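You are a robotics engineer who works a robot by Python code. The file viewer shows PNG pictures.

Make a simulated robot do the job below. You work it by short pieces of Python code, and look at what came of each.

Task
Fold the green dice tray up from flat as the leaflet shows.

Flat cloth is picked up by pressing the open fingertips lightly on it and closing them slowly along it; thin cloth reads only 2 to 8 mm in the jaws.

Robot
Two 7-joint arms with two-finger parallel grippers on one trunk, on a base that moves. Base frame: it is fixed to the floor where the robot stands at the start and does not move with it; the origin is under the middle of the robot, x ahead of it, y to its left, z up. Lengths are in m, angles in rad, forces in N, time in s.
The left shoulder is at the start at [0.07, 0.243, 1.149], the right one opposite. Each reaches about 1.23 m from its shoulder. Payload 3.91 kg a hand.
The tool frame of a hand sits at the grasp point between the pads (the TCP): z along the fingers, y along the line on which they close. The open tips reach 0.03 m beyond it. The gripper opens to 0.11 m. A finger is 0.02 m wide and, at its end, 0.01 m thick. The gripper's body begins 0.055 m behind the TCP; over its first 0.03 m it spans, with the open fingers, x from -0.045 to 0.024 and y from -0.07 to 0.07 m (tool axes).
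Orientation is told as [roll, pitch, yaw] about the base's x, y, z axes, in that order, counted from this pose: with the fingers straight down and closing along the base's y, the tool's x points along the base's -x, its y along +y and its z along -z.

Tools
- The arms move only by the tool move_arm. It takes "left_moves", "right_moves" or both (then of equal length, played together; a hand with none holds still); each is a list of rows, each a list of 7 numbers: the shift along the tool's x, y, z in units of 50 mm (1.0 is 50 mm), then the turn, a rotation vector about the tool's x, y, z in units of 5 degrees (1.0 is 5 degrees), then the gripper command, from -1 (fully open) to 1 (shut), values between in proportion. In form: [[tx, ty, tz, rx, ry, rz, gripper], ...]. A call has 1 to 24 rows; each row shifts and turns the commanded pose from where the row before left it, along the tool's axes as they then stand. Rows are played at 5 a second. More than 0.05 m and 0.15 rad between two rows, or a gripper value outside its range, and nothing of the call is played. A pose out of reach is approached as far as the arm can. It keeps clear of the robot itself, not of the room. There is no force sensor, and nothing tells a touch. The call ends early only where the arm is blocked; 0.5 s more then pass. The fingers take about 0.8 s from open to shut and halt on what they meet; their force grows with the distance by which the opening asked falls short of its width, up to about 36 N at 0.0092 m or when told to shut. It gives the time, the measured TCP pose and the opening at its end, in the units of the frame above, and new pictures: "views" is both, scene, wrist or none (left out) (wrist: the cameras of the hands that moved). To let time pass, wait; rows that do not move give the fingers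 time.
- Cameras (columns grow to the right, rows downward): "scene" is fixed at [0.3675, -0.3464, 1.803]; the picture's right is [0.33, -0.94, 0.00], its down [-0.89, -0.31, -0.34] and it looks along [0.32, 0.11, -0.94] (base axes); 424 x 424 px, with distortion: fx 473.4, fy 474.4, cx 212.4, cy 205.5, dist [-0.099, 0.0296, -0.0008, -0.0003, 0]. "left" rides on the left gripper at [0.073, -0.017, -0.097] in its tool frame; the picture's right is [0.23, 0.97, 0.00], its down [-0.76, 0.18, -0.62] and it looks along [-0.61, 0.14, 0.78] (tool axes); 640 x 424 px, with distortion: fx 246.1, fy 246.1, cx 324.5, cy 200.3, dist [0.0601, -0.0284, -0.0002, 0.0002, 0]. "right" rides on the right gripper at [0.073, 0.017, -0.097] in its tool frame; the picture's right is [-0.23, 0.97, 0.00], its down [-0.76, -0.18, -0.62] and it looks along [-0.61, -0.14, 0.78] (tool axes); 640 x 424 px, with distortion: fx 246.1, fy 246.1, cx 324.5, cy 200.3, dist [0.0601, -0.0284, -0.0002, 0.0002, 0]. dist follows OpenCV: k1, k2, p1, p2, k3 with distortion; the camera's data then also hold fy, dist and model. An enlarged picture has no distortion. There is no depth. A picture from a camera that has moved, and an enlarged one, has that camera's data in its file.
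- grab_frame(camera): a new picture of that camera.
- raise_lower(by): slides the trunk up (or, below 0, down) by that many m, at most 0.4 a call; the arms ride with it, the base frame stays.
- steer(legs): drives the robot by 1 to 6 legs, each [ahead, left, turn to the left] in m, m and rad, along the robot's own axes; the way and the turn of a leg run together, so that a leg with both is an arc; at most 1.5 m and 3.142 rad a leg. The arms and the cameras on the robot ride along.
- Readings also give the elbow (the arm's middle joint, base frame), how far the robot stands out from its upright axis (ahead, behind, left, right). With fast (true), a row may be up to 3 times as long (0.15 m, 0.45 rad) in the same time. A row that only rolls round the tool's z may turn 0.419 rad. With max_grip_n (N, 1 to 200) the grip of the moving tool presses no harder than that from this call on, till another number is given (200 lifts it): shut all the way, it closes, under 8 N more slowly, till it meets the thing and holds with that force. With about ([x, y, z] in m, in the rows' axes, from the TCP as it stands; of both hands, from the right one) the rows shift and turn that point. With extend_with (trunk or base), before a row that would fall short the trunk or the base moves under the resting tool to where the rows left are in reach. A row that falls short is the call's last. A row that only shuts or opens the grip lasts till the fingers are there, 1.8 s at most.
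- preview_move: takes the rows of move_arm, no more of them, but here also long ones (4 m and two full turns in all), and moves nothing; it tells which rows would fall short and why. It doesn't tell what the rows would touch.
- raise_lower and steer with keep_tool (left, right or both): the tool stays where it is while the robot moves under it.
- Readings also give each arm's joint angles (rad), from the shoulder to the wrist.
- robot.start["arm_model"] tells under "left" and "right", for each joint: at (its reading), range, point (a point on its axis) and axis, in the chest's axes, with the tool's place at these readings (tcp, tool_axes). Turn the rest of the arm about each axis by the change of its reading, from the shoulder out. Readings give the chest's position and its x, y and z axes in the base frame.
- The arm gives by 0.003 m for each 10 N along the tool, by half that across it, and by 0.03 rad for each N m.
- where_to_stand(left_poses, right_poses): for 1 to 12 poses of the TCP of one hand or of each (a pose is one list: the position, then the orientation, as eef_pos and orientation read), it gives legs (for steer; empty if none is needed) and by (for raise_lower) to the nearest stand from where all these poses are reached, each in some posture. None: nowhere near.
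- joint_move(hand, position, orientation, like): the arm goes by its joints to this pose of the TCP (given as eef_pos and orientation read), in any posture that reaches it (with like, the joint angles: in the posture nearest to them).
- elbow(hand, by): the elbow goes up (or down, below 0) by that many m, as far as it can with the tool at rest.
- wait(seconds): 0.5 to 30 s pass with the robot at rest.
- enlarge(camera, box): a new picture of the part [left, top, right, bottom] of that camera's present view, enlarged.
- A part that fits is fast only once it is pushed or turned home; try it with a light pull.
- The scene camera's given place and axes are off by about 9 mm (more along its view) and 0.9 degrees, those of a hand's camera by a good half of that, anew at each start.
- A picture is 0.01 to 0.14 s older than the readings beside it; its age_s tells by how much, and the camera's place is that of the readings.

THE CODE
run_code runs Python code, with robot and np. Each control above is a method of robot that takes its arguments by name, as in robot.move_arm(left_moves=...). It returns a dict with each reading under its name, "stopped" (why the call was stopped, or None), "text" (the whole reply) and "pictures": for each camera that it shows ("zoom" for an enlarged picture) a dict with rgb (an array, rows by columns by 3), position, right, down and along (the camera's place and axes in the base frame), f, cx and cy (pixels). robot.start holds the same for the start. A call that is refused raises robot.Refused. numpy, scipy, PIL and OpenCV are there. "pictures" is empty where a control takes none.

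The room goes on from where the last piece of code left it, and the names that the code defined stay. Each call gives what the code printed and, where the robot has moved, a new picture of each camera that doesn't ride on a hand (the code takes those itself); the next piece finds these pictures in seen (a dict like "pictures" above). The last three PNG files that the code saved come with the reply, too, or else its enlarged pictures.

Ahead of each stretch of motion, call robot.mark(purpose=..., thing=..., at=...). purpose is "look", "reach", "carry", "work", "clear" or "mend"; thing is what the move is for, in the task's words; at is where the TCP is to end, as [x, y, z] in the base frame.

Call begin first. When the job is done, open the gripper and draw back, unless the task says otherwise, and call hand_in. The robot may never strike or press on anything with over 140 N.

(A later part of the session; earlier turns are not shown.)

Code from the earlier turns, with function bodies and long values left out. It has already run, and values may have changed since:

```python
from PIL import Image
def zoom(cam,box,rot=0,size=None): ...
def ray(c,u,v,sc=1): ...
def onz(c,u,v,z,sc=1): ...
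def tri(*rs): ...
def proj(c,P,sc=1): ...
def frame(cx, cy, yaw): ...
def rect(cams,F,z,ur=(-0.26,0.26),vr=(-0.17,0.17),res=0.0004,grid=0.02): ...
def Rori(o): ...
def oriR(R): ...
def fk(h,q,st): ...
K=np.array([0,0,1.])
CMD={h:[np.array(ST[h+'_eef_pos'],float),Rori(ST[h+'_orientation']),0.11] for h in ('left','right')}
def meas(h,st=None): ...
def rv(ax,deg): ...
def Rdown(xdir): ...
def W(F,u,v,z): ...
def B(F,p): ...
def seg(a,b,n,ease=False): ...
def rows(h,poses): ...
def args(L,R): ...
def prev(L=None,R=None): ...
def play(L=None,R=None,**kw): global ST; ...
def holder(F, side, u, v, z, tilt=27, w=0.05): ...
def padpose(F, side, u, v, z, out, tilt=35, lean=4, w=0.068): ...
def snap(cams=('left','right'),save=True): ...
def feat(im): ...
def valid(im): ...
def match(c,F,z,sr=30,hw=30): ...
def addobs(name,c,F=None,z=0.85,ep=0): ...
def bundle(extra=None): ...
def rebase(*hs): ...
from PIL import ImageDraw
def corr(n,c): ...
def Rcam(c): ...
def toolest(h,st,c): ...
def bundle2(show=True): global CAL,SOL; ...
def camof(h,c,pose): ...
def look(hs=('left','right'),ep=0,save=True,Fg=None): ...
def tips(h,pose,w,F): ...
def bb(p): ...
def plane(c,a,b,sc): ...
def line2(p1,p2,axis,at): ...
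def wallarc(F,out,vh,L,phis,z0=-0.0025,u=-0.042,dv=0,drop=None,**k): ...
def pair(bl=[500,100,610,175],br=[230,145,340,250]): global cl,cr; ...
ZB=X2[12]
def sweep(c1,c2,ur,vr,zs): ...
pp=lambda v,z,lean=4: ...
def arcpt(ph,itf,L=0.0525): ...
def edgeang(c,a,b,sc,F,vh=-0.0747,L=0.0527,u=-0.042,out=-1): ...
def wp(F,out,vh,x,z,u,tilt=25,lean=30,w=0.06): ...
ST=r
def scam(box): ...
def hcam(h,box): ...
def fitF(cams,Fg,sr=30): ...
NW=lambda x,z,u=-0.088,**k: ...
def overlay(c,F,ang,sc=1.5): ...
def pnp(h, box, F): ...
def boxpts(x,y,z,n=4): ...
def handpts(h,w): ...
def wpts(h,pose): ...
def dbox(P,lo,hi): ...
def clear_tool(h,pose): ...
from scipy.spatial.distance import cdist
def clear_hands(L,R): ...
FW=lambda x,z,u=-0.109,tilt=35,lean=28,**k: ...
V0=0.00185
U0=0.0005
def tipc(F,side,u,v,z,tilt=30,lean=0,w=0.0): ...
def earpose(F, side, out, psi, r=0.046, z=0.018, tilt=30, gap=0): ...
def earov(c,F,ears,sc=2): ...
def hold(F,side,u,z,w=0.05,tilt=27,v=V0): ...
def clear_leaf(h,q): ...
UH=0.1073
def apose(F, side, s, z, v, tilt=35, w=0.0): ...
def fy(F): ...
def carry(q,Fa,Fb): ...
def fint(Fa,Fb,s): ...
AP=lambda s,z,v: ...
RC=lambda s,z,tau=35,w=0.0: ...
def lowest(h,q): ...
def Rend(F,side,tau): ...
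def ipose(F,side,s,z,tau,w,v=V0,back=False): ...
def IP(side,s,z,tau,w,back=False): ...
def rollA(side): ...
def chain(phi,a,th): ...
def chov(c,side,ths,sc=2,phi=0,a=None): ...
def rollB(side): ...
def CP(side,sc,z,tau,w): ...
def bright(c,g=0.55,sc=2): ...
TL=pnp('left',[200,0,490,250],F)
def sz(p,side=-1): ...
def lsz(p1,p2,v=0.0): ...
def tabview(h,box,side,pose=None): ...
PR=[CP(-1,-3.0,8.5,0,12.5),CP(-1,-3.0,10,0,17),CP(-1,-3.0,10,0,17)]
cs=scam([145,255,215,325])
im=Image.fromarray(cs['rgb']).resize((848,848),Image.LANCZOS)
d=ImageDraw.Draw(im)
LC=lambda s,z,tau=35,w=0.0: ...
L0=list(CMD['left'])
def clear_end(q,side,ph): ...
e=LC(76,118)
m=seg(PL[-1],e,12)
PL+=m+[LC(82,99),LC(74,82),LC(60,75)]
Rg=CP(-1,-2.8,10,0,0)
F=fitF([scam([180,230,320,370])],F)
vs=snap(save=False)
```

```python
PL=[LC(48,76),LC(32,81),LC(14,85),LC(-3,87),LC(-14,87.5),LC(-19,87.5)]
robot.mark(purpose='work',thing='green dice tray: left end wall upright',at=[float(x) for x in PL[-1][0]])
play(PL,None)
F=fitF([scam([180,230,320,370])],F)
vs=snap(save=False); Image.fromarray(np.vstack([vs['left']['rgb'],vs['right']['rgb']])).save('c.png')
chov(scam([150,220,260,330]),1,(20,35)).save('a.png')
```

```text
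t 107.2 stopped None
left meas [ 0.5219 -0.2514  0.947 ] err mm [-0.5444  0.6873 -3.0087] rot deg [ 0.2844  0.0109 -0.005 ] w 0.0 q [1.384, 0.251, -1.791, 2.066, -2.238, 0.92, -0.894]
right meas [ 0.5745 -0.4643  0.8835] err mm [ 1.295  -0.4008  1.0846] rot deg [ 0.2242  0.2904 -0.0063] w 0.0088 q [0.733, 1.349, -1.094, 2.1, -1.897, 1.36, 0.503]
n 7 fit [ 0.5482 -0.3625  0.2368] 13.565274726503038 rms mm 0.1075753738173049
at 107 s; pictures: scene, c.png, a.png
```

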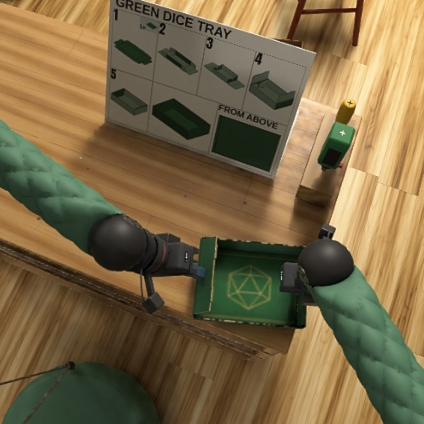

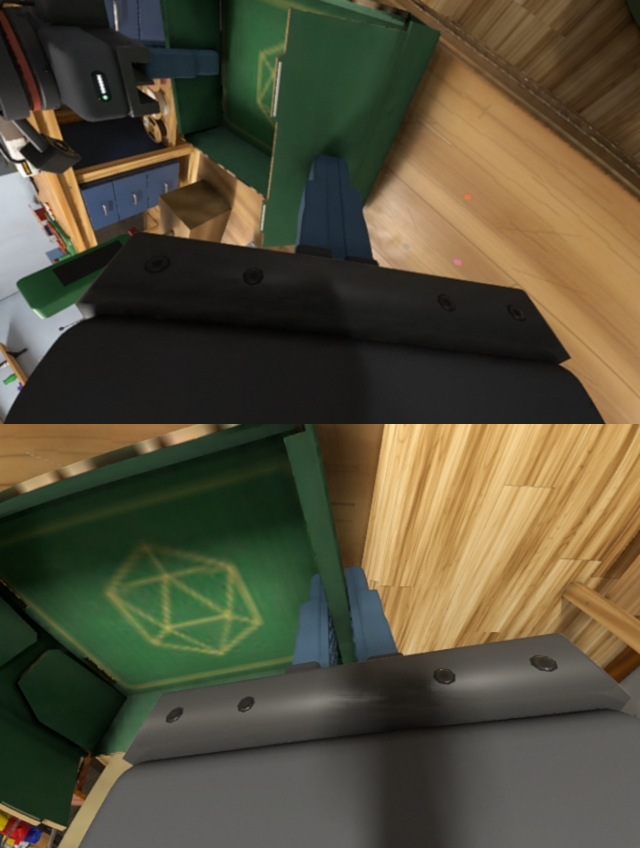

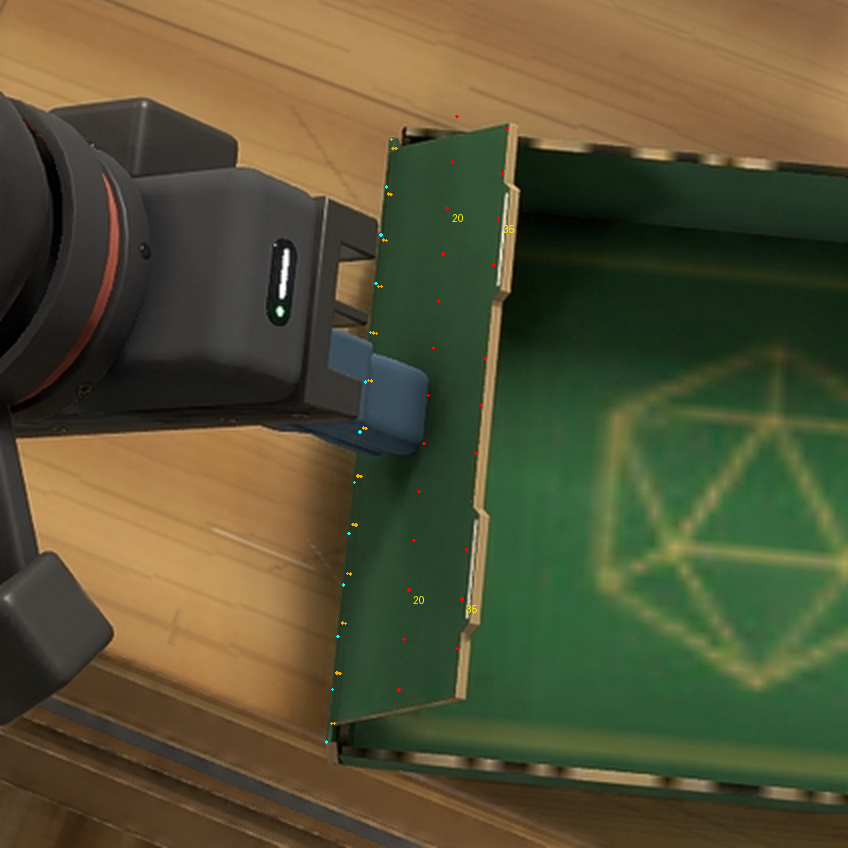

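```python
IL=lambda s,z,tau,w,back=False: IP(1,s,z+0.002*1000,tau,w,back)
PL=[IL(-25,88,34,16,True),IL(-31,86.5,32,33,True),IL(-37,83,30,49,True),IL(-35.5,73.5,28,56),IL(-40.5,64,24,56),IL(-44,54,20,53),IL(-44.5,43,16,49.5)]
print([clear_hands(q,CMD['right'])[0] for q in PL])
robot.mark(purpose='work',thing='green dice tray: roll the left flap over',at=[float(x) for x in PL[-1][0]])
play(PL,None)
F=fitF([scam([180,230,320,370])],F)
chov(scam([150,220,260,330]),1,(90,105,120),a=90).save('a.png')
chov(hcam('left',[130,0,490,240]),1,(90,105,120),1.6,a=90).save('b.png')
p,R=meas('left'); print([sz(p+R@[0,y*ST['left_gripper_width']/2,0.03],1) for y in (-1,1)])
```

```text
[130, 124, 118, 112, 109, 103, 103]
t 109.1 stopped None
left meas [ 0.5279 -0.2694  0.9075] err mm [ 0.2553 -0.0794 -1.9313] rot deg [-0.2088 -0.0499 -0.2727] w 0.0498 q [1.449, 0.099, -1.862, 1.908, -1.958, 1.086, -0.997]
right meas [ 0.5741 -0.4647  0.8838] err mm [ 0.895  -0.8008  1.3846] rot deg [-0.2212  0.1821 -0.0054] w 0.0088 q [0.733, 1.344, -1.098, 2.101, -1.911, 1.363, 0.511]
n 7 fit [ 0.5479 -0.3621  0.2383] 13.651386101607496 rms mm 0.0374507981314209
[array([-45.3294,   0.4025,  43.2309]), array([ 2.4888,  0.7019, 29.3249])]
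at 109 s; pictures: scene, a.png, b.png
```

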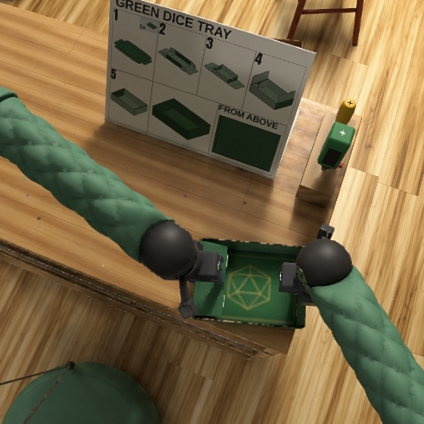

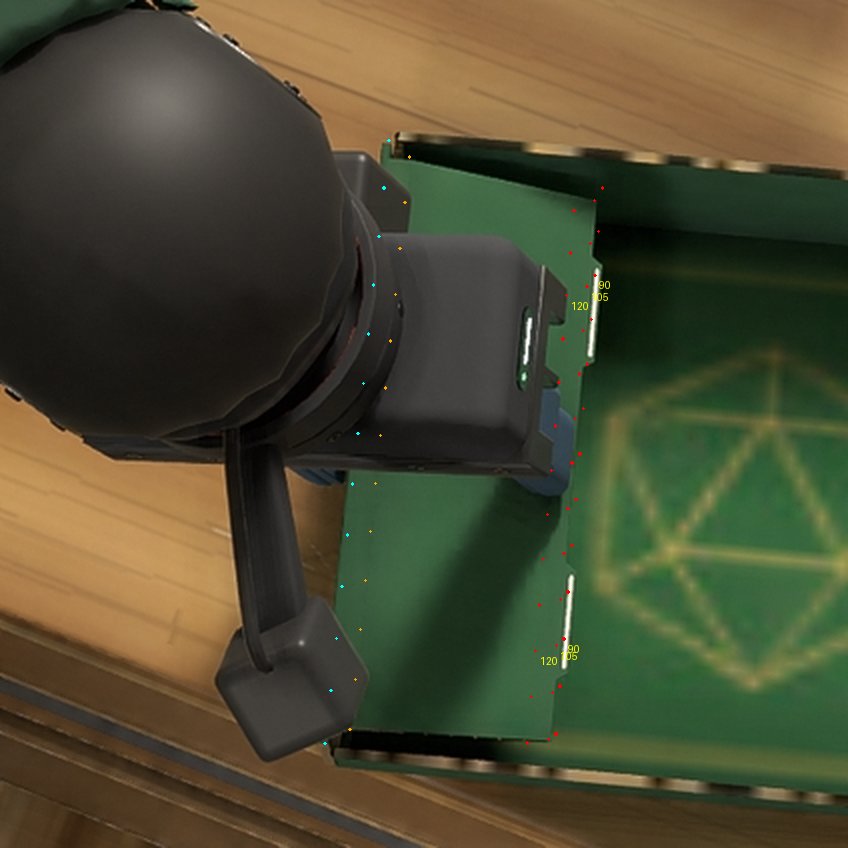

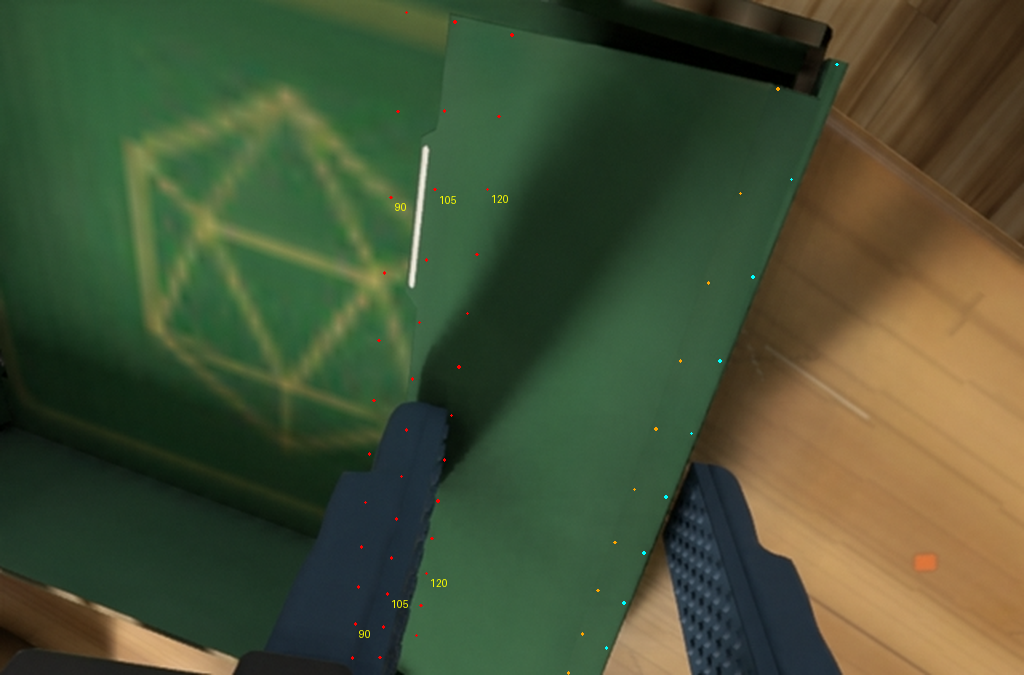

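```python
PL=[IL(-43,34,13,46.3),IL(-39.5,25.5,9.5,42),IL(-35.2,18.8,6,37.4),IL(-30.6,13.2,2.5,32.6),IL(-26.5,9.8,-1,28.7),IL(-26.5,9.8,-1,28.7)]
print([clear_hands(q,CMD['right'])[0] for q in PL])
robot.mark(purpose='work',thing='green dice tray: fold the left flap down inside',at=[float(x) for x in PL[-1][0]])
play(PL,None)
F=fitF([scam([180,230,320,370]),hcam('right',[60,80,320,260])],F)
bright(hcam('right',[0,130,200,330]),sc=1.6).save('a.png')
chov(hcam('left',[160,0,460,220]),1,(150,165,180),1.6,a=90).save('b.png')
p,R=meas('left'); print([sz(p+R@[0,y*ST['left_gripper_width']/2,0.03],1) for y in (-1,1)])
```

```text
[101, 97, 93, 90, 86, 86]
t 110.6 stopped None
left meas [ 0.5291 -0.2702  0.8845] err mm [ 1.8743 -1.0145  0.0387] rot deg [-0.248  -0.0602 -0.015 ] w 0.0291 q [1.471, -0.01, -1.904, 1.777, -1.744, 1.278, -1.075]
right meas [ 0.5736 -0.4647  0.8828] err mm [ 0.395  -0.8008  0.3846] rot deg [-0.3325  0.155  -0.0052] w 0.0088 q [0.733, 1.344, -1.098, 2.101, -1.915, 1.363, 0.513]
n 13 fit [ 0.5476 -0.3632  0.2384] 13.65661315119527 rms mm 0.3478555618312094
[array([-27.205 ,   2.1671,  11.8979]), array([ 1.8926,  2.1774, 12.2762])]
at 111 s; pictures: scene, a.png, b.png
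```

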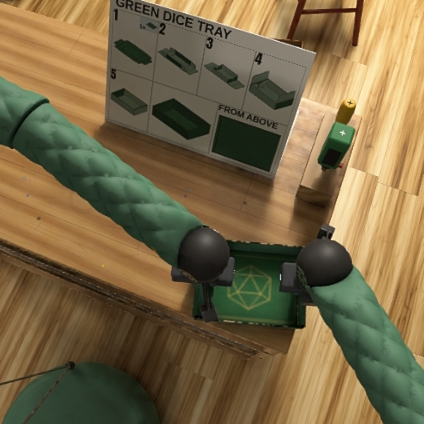

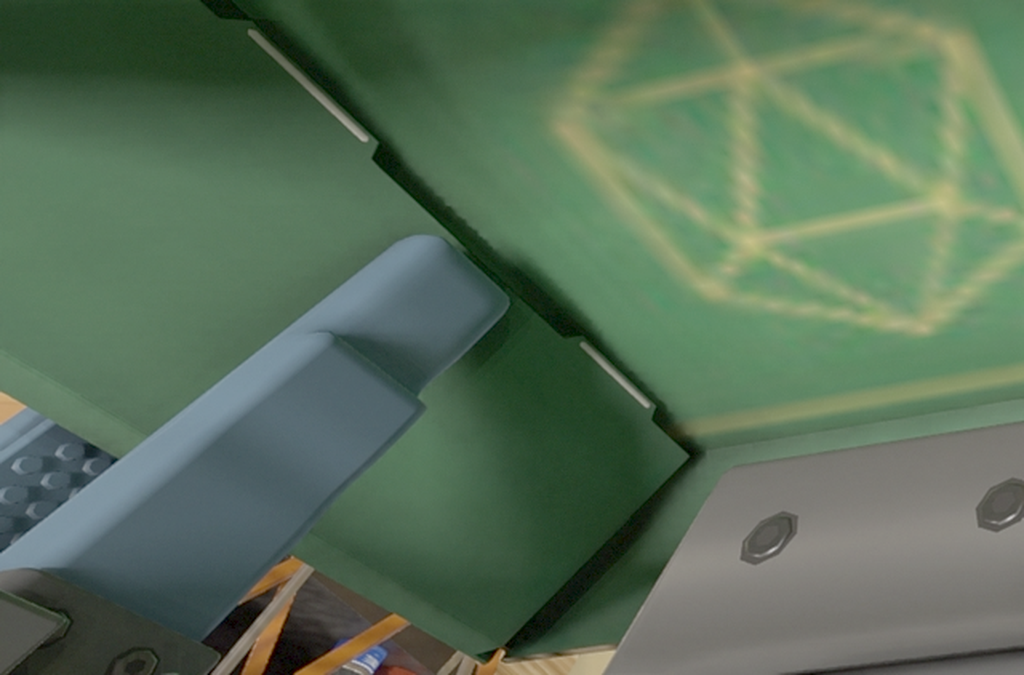

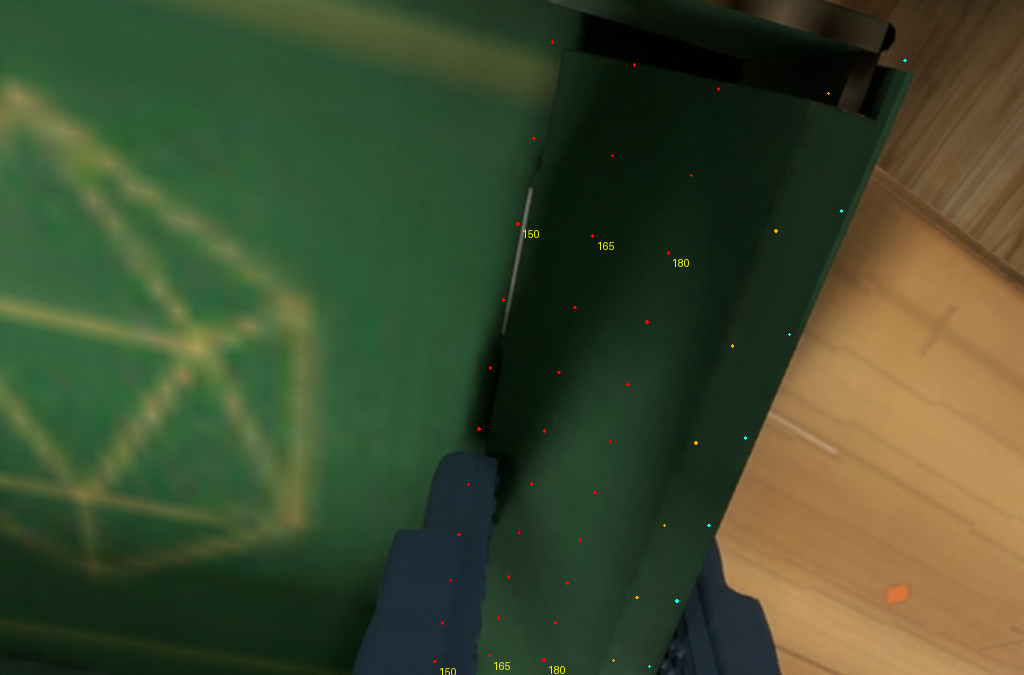

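```python
CPL=lambda sc,z,tau,w: IL(sc-w/2,z,tau,w)
PL=[CPL(-10.4,9.2,-1,25),CPL(-8.5,10.3,0,20.5),CPL(-6.5,11.8,1,15),CPL(-4.5,12.6,1,9),CPL(-3.0,12.8,0.5,0),CPL(-3.0,12.8,0.5,0)]
robot.mark(purpose='work',thing='green dice tray: press the left flap tabs into the slots',at=[float(x) for x in PL[-1][0]])
play(PL,None)
F=fitF([scam([180,230,320,370]),hcam('right',[60,80,320,260])],F)
tabview('right',[0,160,150,280],1).save('a.png')
bright(hcam('left',[200,0,460,220]),sc=1.5).save('b.png')
p,R=meas('left'); print([sz(p+R@[0,y*ST['left_gripper_width']/2,0.03],1) for y in (-1,1)])
```

```text
t 112.0 stopped None
left meas [ 0.5243 -0.2599  0.8857] err mm [-0.2556  0.7963 -1.5143] rot deg [ 0.1368 -0.1436  0.0372] w 0.0084 q [1.473, 0.012, -1.906, 1.81, -1.768, 1.262, -1.056]
right meas [ 0.5733 -0.4647  0.8844] err mm [ 0.095  -0.8008  1.9846] rot deg [-0.3883  0.1412  0.0522] w 0.0088 q [0.733, 1.344, -1.098, 2.101, -1.913, 1.365, 0.511]
n 14 fit [ 0.5476 -0.3633  0.239 ] 13.690833856331727 rms mm 0.28075818743955927
[array([-6.2774,  0.0838, 13.3148]), array([ 2.1224,  0.0836, 13.256 ])]
at 112 s; pictures: scene, a.png, b.png
```

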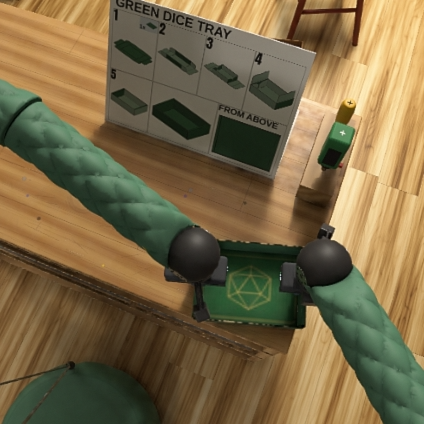

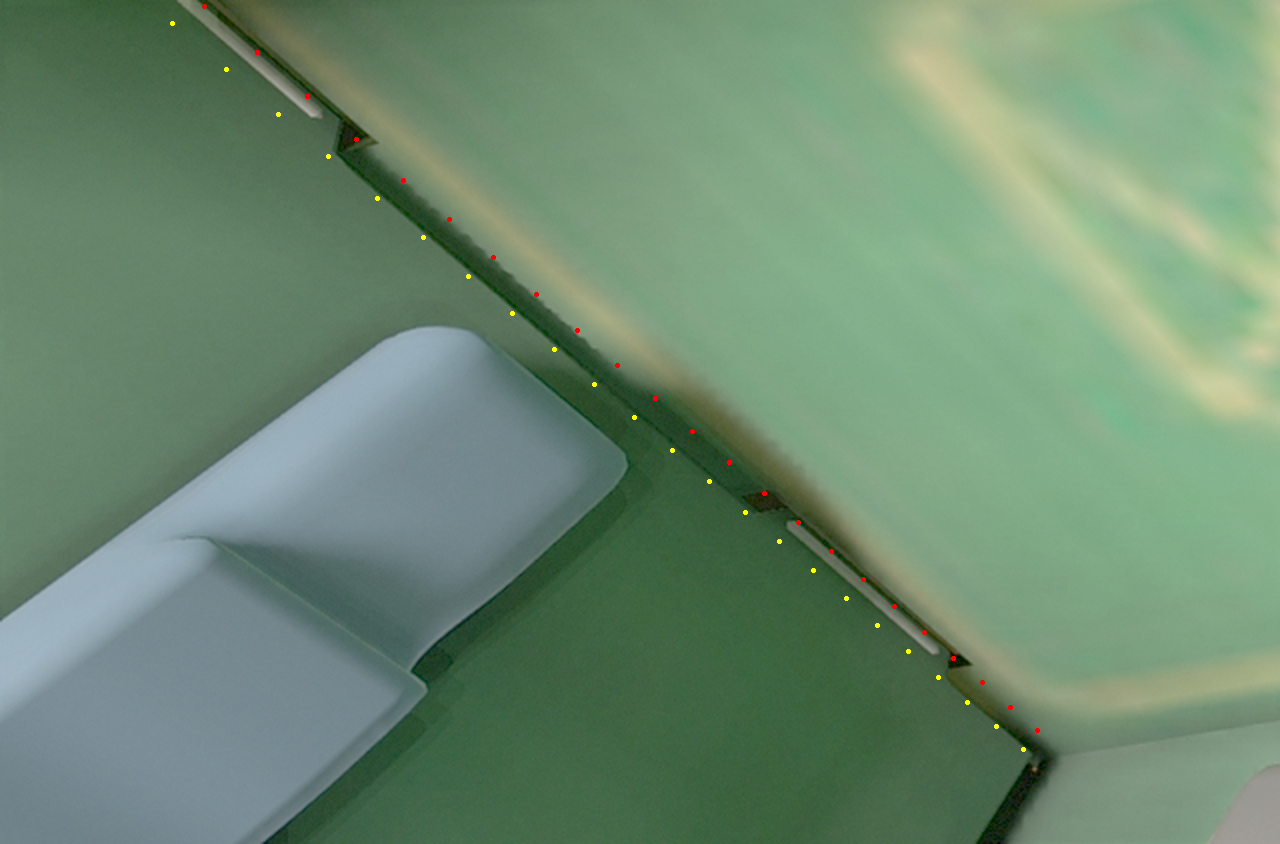

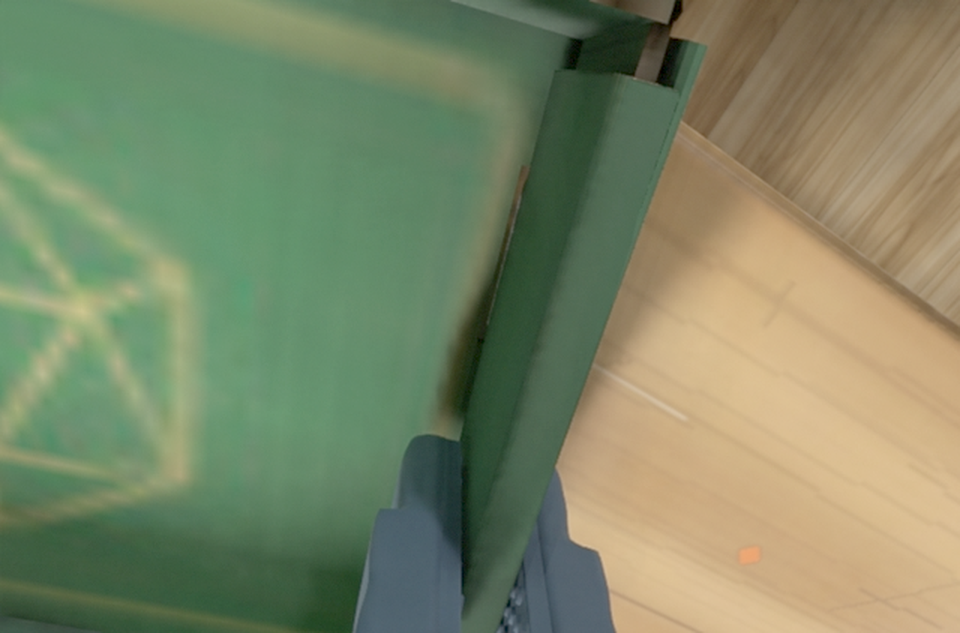

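```python
PL=[CPL(-2.8,z,0,0) for z in (12.5,10.5,8.5,7,7)]
robot.mark(purpose='work',thing='green dice tray: seat the left flap tabs',at=[float(x) for x in PL[-1][0]])
play(PL,None,max_grip_n=12)
tabview('right',[0,140,150,280],1).save('a.png')
tabview('left',[0,60,150,200],-1).save('b.png')
vs=snap(save=False); Image.fromarray(np.vstack([vs['left']['rgb'],vs['right']['rgb']])).save('c.png')
```

```text
t 113.1 stopped None
left meas [ 0.5242 -0.2602  0.8839] err mm [-0.3269  0.6045  2.4846] rot deg [-0.1955 -0.1657  0.0599] w 0.0094 q [1.47, 0.01, -1.908, 1.805, -1.765, 1.264, -1.059]
right meas [ 0.5733 -0.4647  0.8844] err mm [ 0.095  -0.8008  1.9846] rot deg [-0.3883  0.1412  0.0522] w 0.0088 q [0.733, 1.342, -1.098, 2.098, -1.915, 1.365, 0.511]
at 113 s; pictures: scene, a.png, b.png, c.png
```

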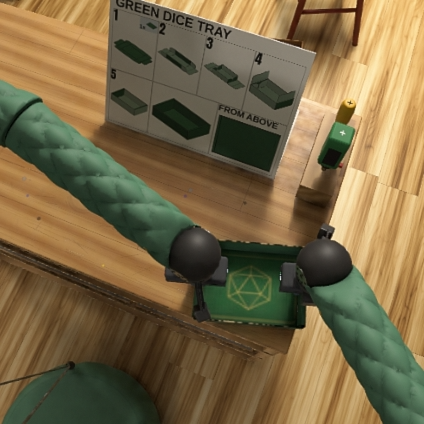

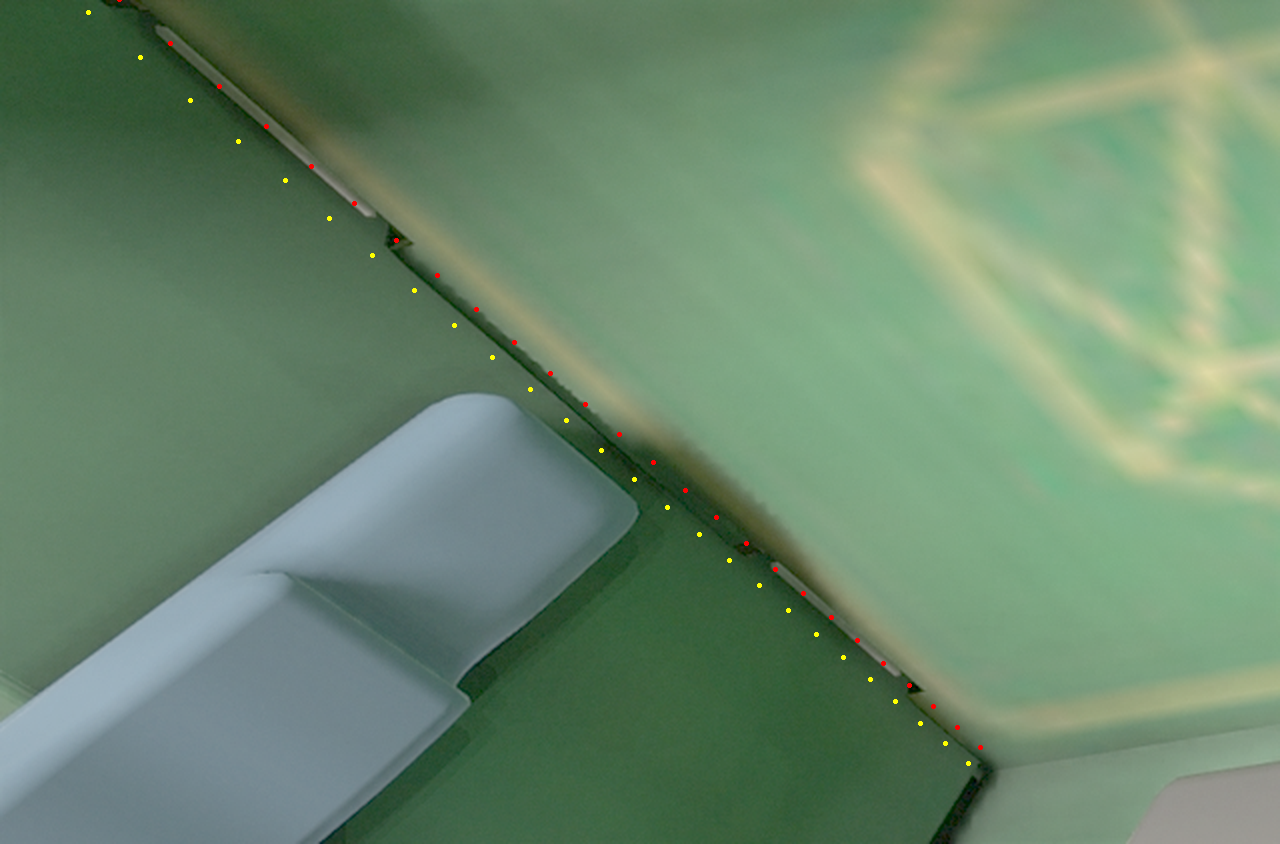

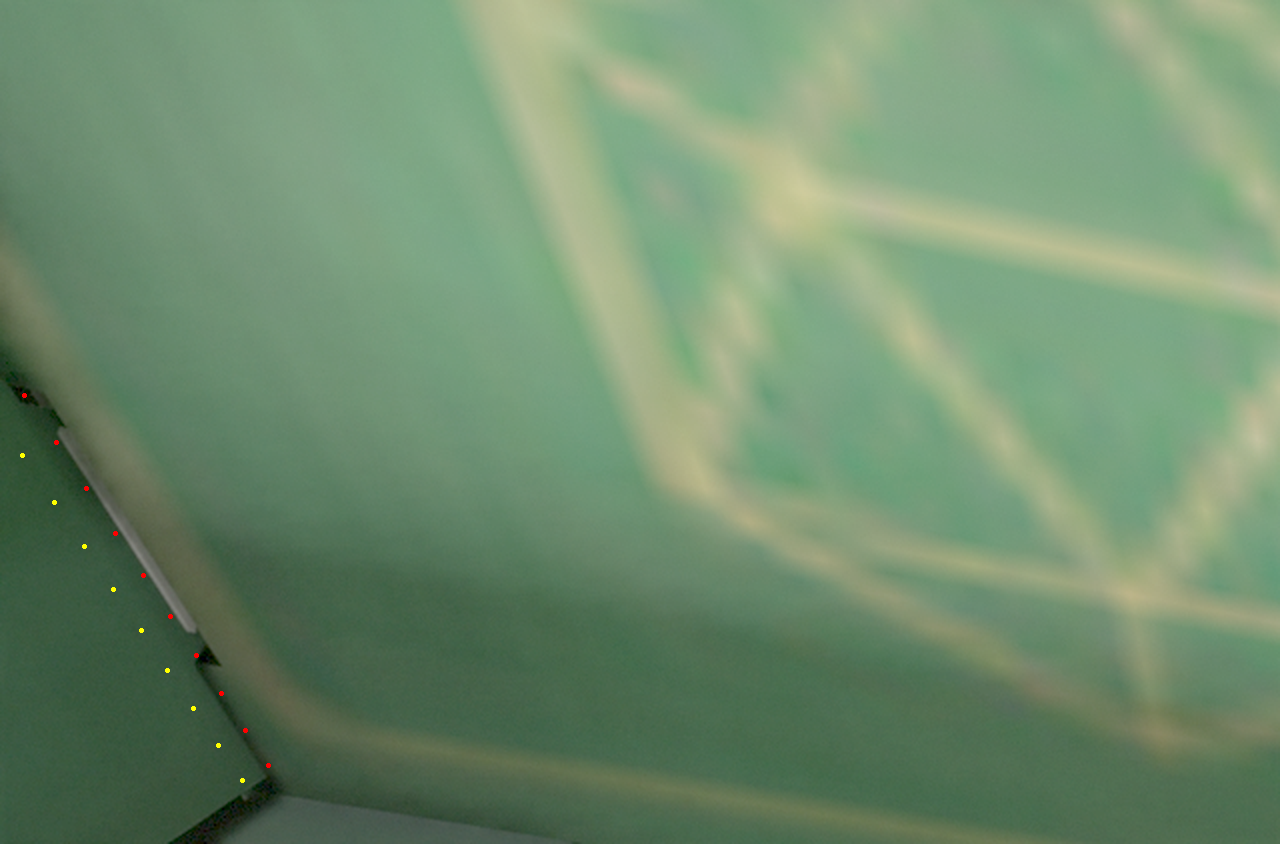

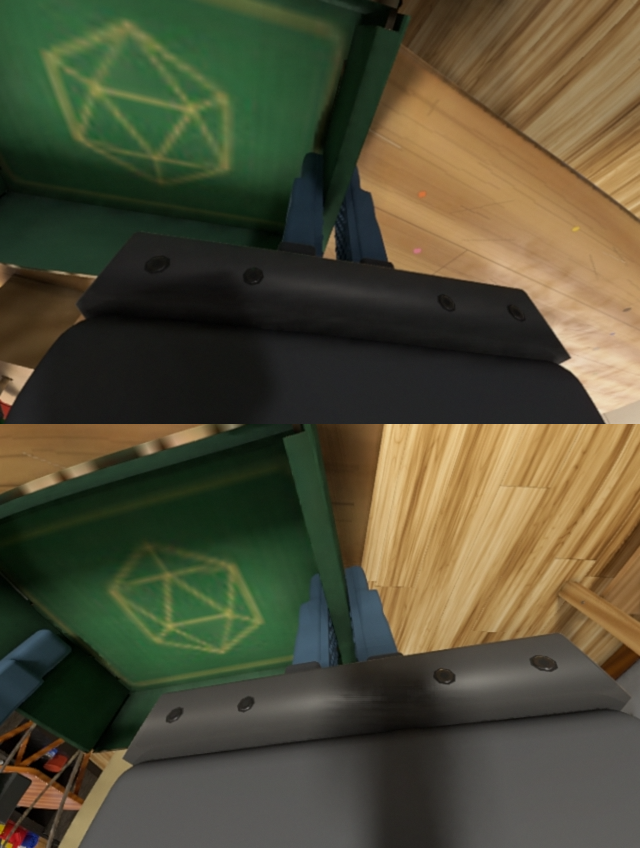

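```python
F5=frame(0.600,-0.275,np.radians(-2))
La=[CMD['left'][0]+K*0.004,CMD['left'][1],0.0]; Ra=list(CMD['right'])
n=12; ss=[0.5*s+0.5*(3*s*s-2*s**3) for s in np.arange(1,n+1)/n]; hz=[0.003,0.005,0.006,0.006,0.006,0.006,0.006,0.006,0.006,0.005,0.003,0.001]
def up(q,z): return [q[0]+K*z,q[1],q[2]]
PL=[La]+[up(carry(La,F,fint(F,F5,s)),z) for s,z in zip(ss,hz)]+[up(carry(La,F,F5),-0.0007)]
PR=[Ra]+[up(carry(Ra,F,fint(F,F5,s)),z) for s,z in zip(ss,hz)]+[up(carry(Ra,F,F5),-0.0007)]
print([min(clear_tool('right',q).values()) for q in PR],[clear_leaf('left',q) for q in PL])
prev(PL,PR)
robot.mark(purpose='carry',thing='green dice tray: back onto the table',at=[float(x) for x in PR[-1][0]])
play(PL,PR)
F=fitF([scam([150,185,290,310]),hcam('right',[60,80,320,260]),hcam('left',[20,0,300,200])],F5)
tabview('right',[0,140,150,280],1).save('a.png')
tabview('left',[0,60,150,200],-1).save('b.png')
```

```text
[105, 104, 102, 99, 96, 93, 90, 88, 85, 84, 83, 82, 82, 82] [232, 230, 226, 221, 215, 208, 201, 194, 187, 181, 174, 168, 164, 163]
every row is in reach
t 116.1 stopped None
left meas [ 0.6062 -0.1707  0.8843] err mm [ 0.6867 -0.5715 -0.4154] rot deg [ 0.1675 -0.1209 -0.2917] w 0.0093 q [1.511, 0.175, -1.934, 1.808, -1.733, 1.225, -1.506]
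right meas [ 0.5974 -0.38    0.8844] err mm [-0.0513 -1.1803  2.6846] rot deg [-0.4008  0.0156 -0.4256] w 0.0088 q [0.75, 1.185, -1.079, 2.11, -1.972, 1.48, 0.913]
n 20 fit [ 0.6    -0.2751 -0.0367] -2.1002059254225207 rms mm 0.33653635375531055
at 116 s; pictures: scene, a.png, b.png
```

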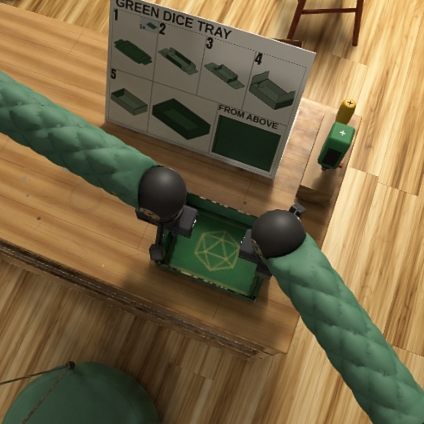

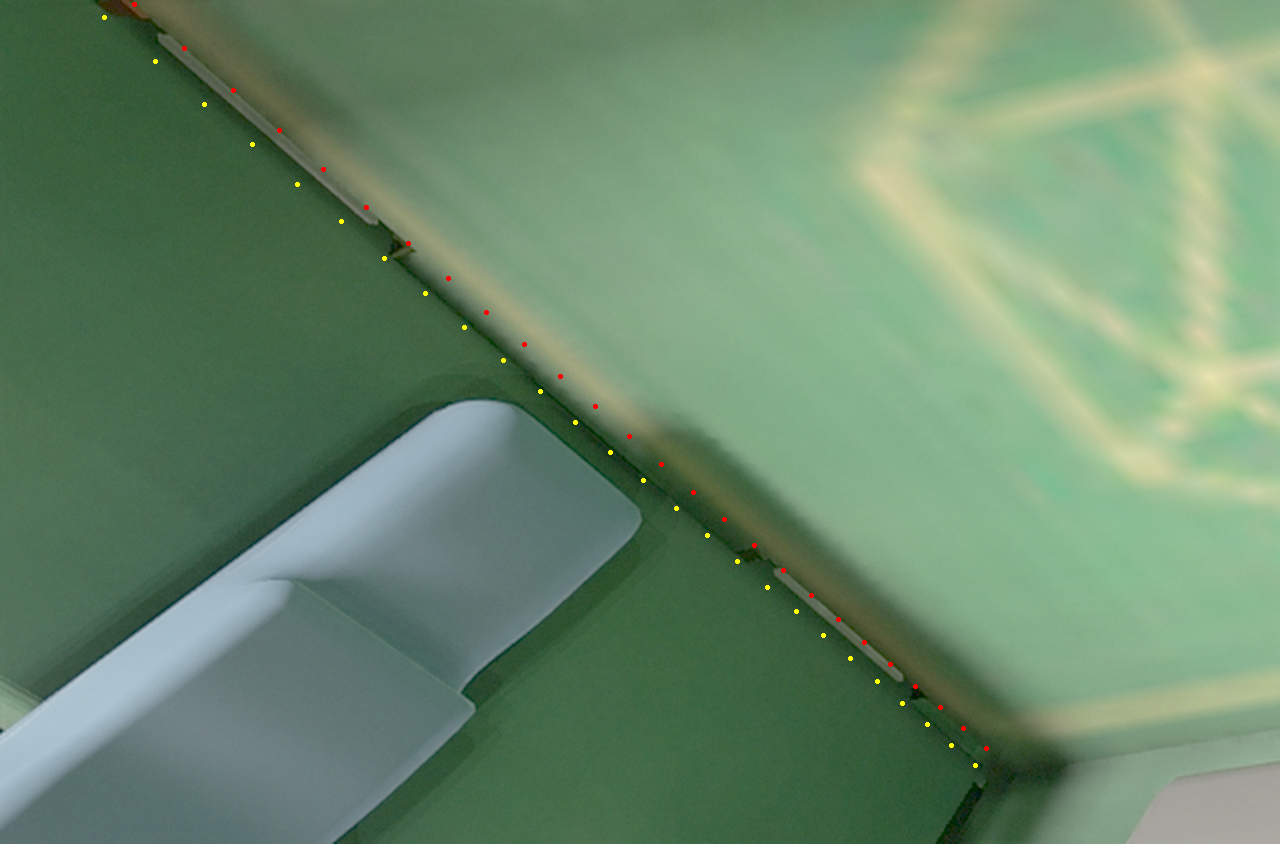

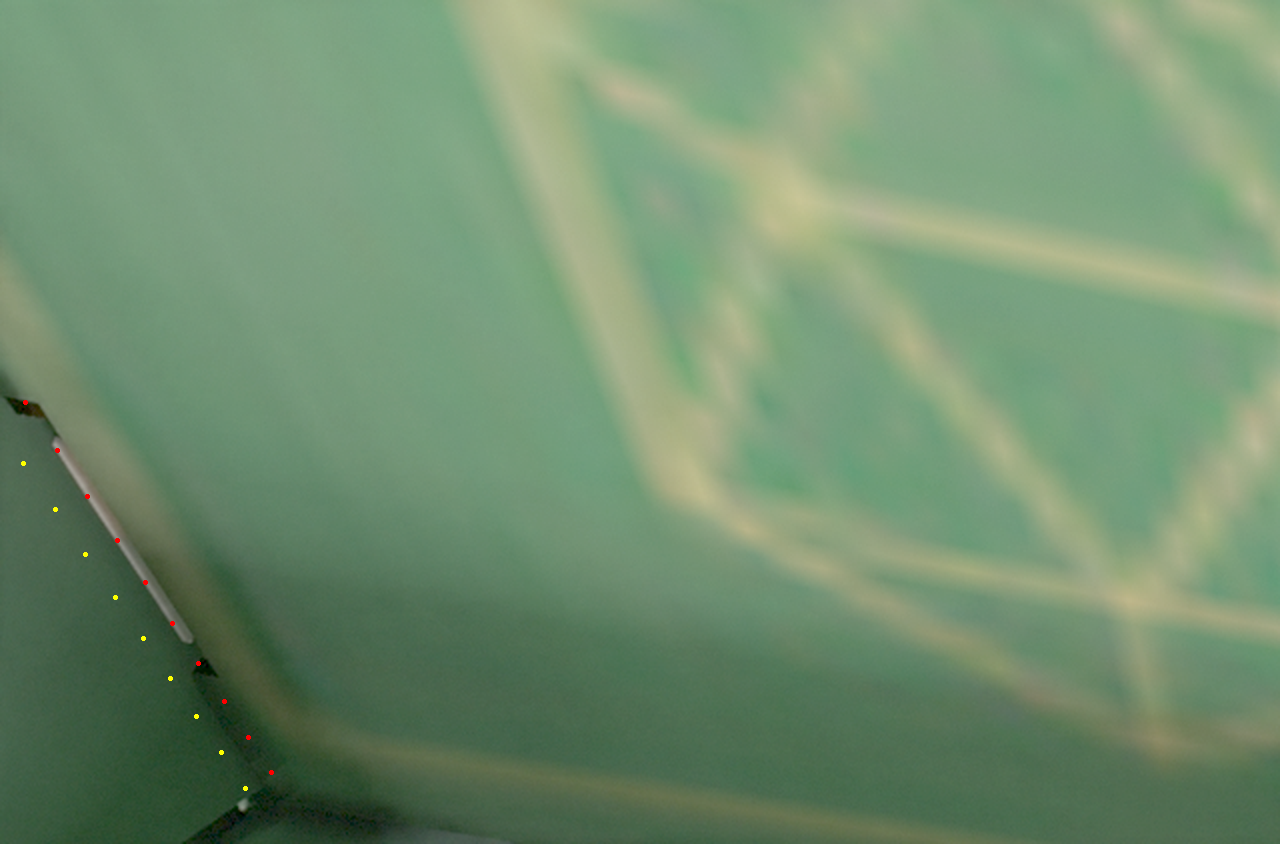

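```python
def wid(q,w): return [q[0],q[1],w]
L0=list(CMD['left']); R0=list(CMD['right'])
robot.mark(purpose='clear',thing='green dice tray: both end walls',at=[float(x) for x in R0[0]])
play([wid(L0,0.013),wid(L0,0.019),wid(L0,0.019)],[wid(R0,0.0125),wid(R0,0.019),wid(R0,0.019)])
F=fitF([scam([150,185,290,310]),hcam('right',[60,80,320,260]),hcam('left',[20,0,300,200])],F)
tabview('right',[0,140,150,280],1).save('a.png')
tabview('left',[0,60,150,200],-1).save('b.png')
vs=snap(save=False); Image.fromarray(np.vstack([vs['left']['rgb'],vs['right']['rgb']])).save('c.png')
```

```text
t 117.2 stopped None
left meas [ 0.6052 -0.1716  0.8839] err mm [-0.3133 -1.4715 -0.8154] rot deg [-0.35   -0.1589 -0.2923] w 0.0192 q [1.52, 0.175, -1.939, 1.813, -1.731, 1.21, -1.501]
right meas [ 0.5974 -0.3796  0.882 ] err mm [-0.0513 -0.7803  0.2846] rot deg [-0.1739 -0.0507 -0.3111] w 0.0188 q [0.78, 1.19, -1.108, 2.114, -1.965, 1.47, 0.918]
n 20 fit [ 0.6003 -0.2753 -0.0347] -1.9881255919083398 rms mm 0.546864569479277
at 117 s; pictures: scene, a.png, b.png, c.png
```

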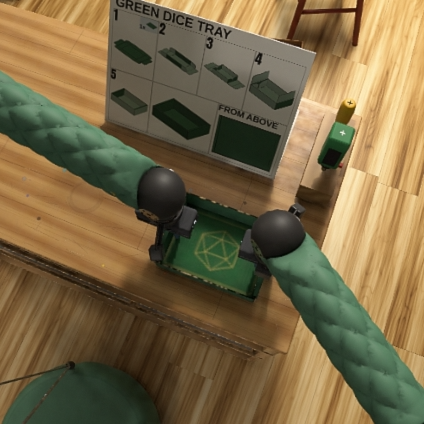

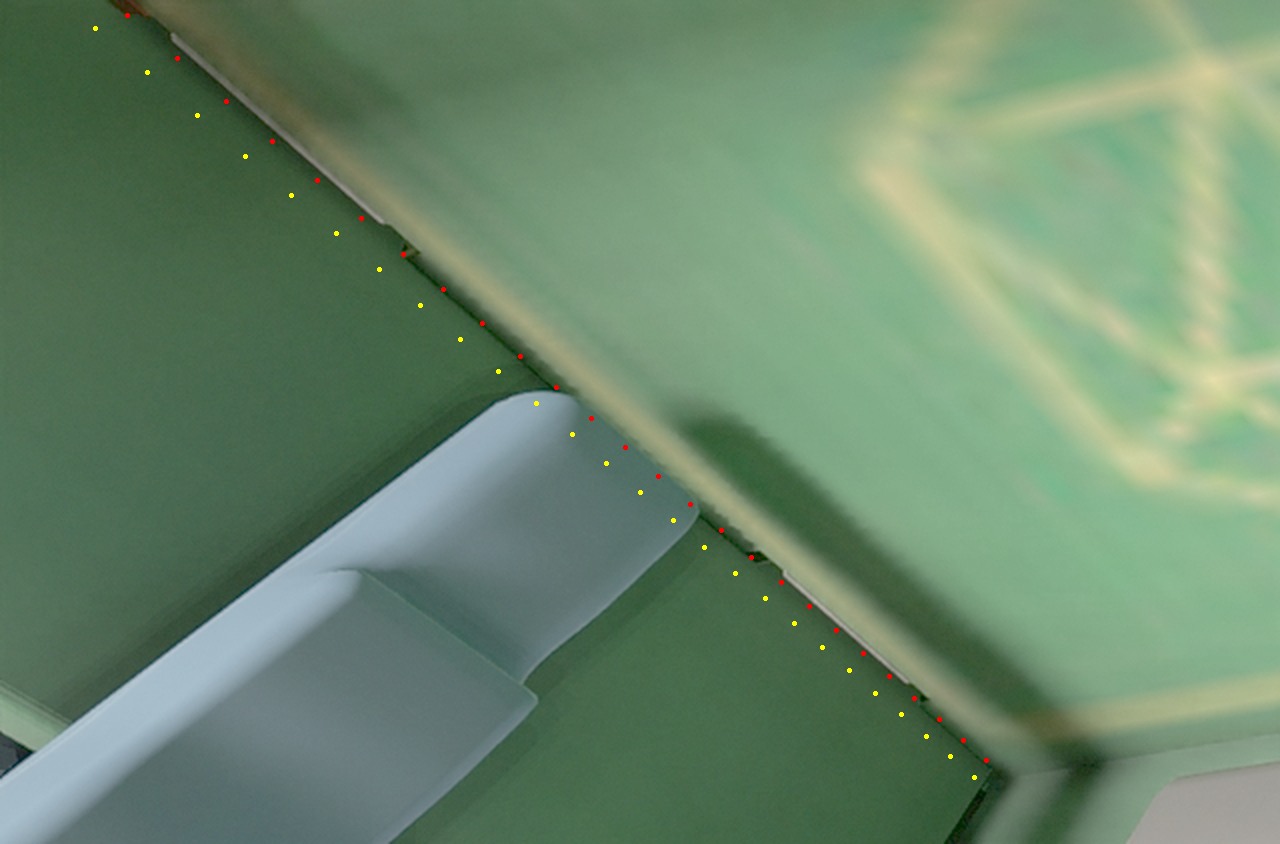

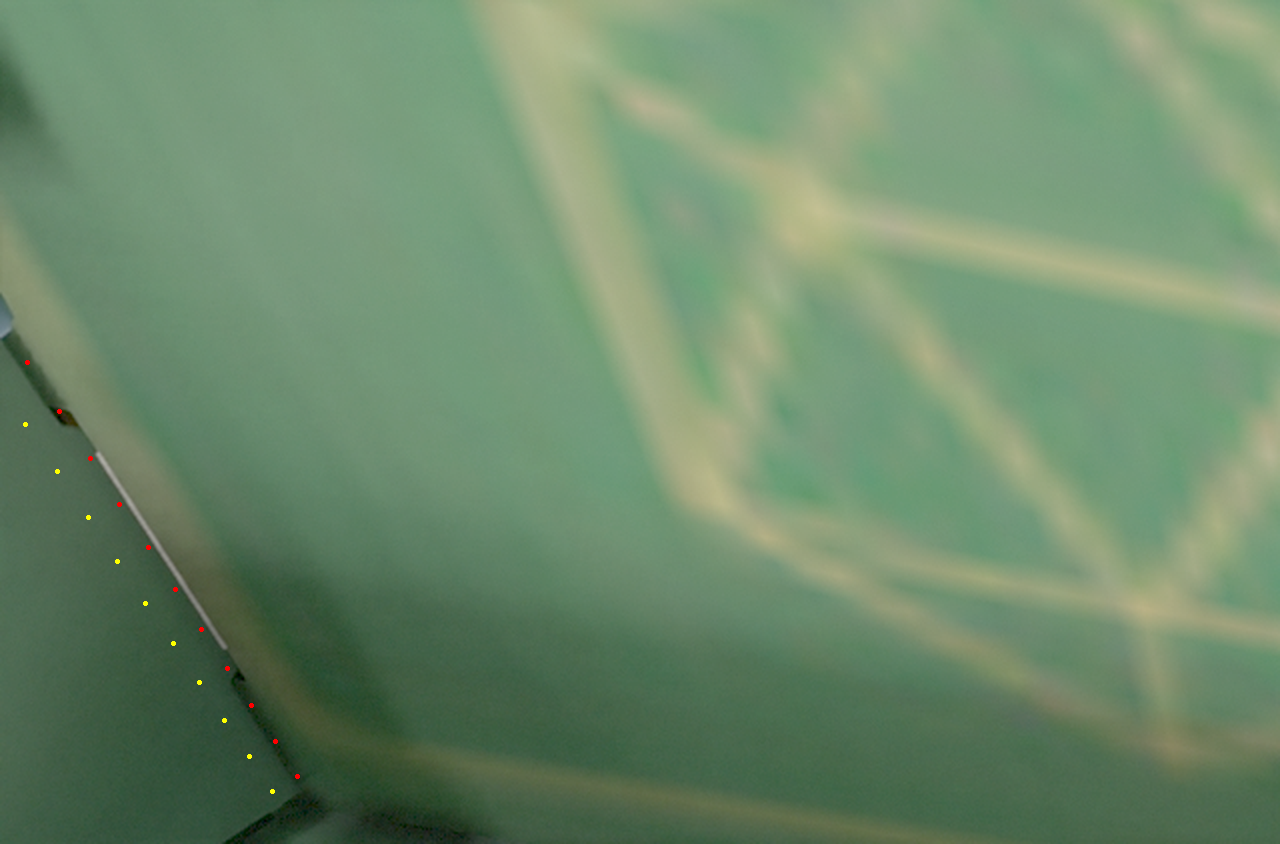

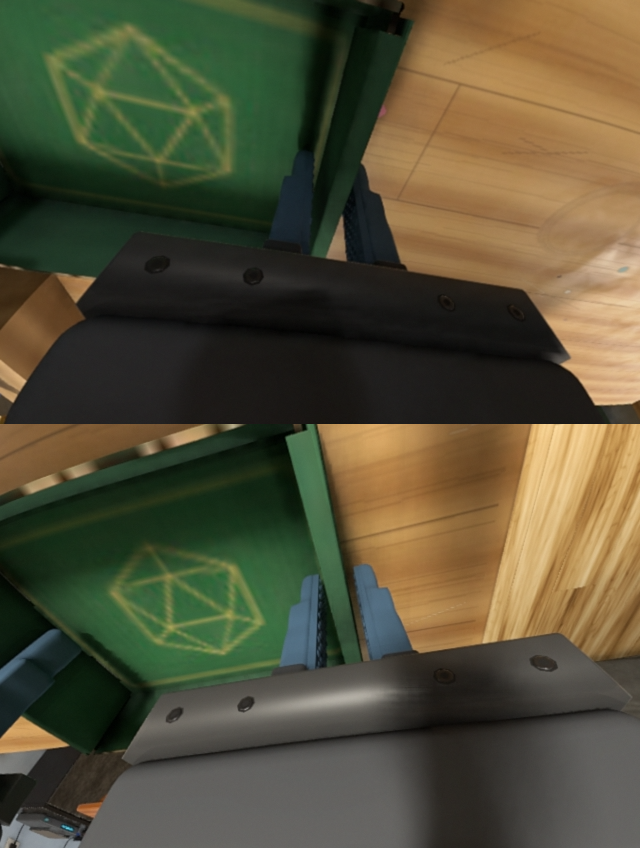

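```python
path=[(-12.3,22,19),(-12.5,42,20),(-12,57,20),(-8,61,20),(-4.2,59,20),(-4.2,55,20),(-4.2,51,20),(-4.2,47.5,20),(-4.2,47.5,20)]
PL=[IL(s,z,0,w) for s,z,w in path]; PR=[IP(-1,s,z-1,0,w) for s,z,w in path]
robot.mark(purpose='work',thing='green dice tray: press both rims home',at=[float(x) for x in PR[-1][0]])
play(PL,PR)
for h,sd in (('left',1),('right',-1)):
    p,R=meas(h); print([sz(p+R@[0,y*ST[h+'_gripper_width']/2,0.03],sd) for y in (-1,1)])
def tabbox(h,side,vs=(-0.06,0.06),pad=18):
    c=camof(h,robot.grab_frame(camera=h)['pictures'][h],meas(h)); q=proj(c,[W(F,U0+side*0.1,V0+v,ZB) for v in vs])
    return [int(max(0,q[:,0].min()-pad)),int(max(0,q[:,1].min()-pad)),int(min(640,q[:,0].max()+pad)),int(min(424,q[:,1].max()+pad))]
tabview('right',tabbox('right',1),1).save('a.png')
tabview('left',tabbox('left',-1),-1).save('b.png')
vs=snap(save=False); Image.fromarray(np.vstack([vs['left']['rgb'],vs['right']['rgb']])).save('c.png')
```

```text
t 119.2 stopped None
left meas [ 0.6067 -0.1633  0.924 ] err mm [ 0.5889 -1.4498  2.0846] rot deg [-0.5833 -0.2649 -0.3051] w 0.0193 q [1.559, 0.202, -1.902, 1.852, -1.693, 1.241, -1.51]
right meas [ 0.5988 -0.3871  0.9248] err mm [0.5364 0.814  5.8846] rot deg [ 0.049  -0.2311 -0.1657] w 0.0202 q [0.808, 1.22, -1.068, 2.136, -1.904, 1.506, 0.901]
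[array([-5.5787,  0.7357, 51.6829]), array([13.7201,  0.8389, 51.4899])]
[array([-5.1617,  0.6571, 52.3949]), array([15.0382,  0.5987, 52.3747])]
at 119 s; pictures: scene, a.png, b.png, c.png
```

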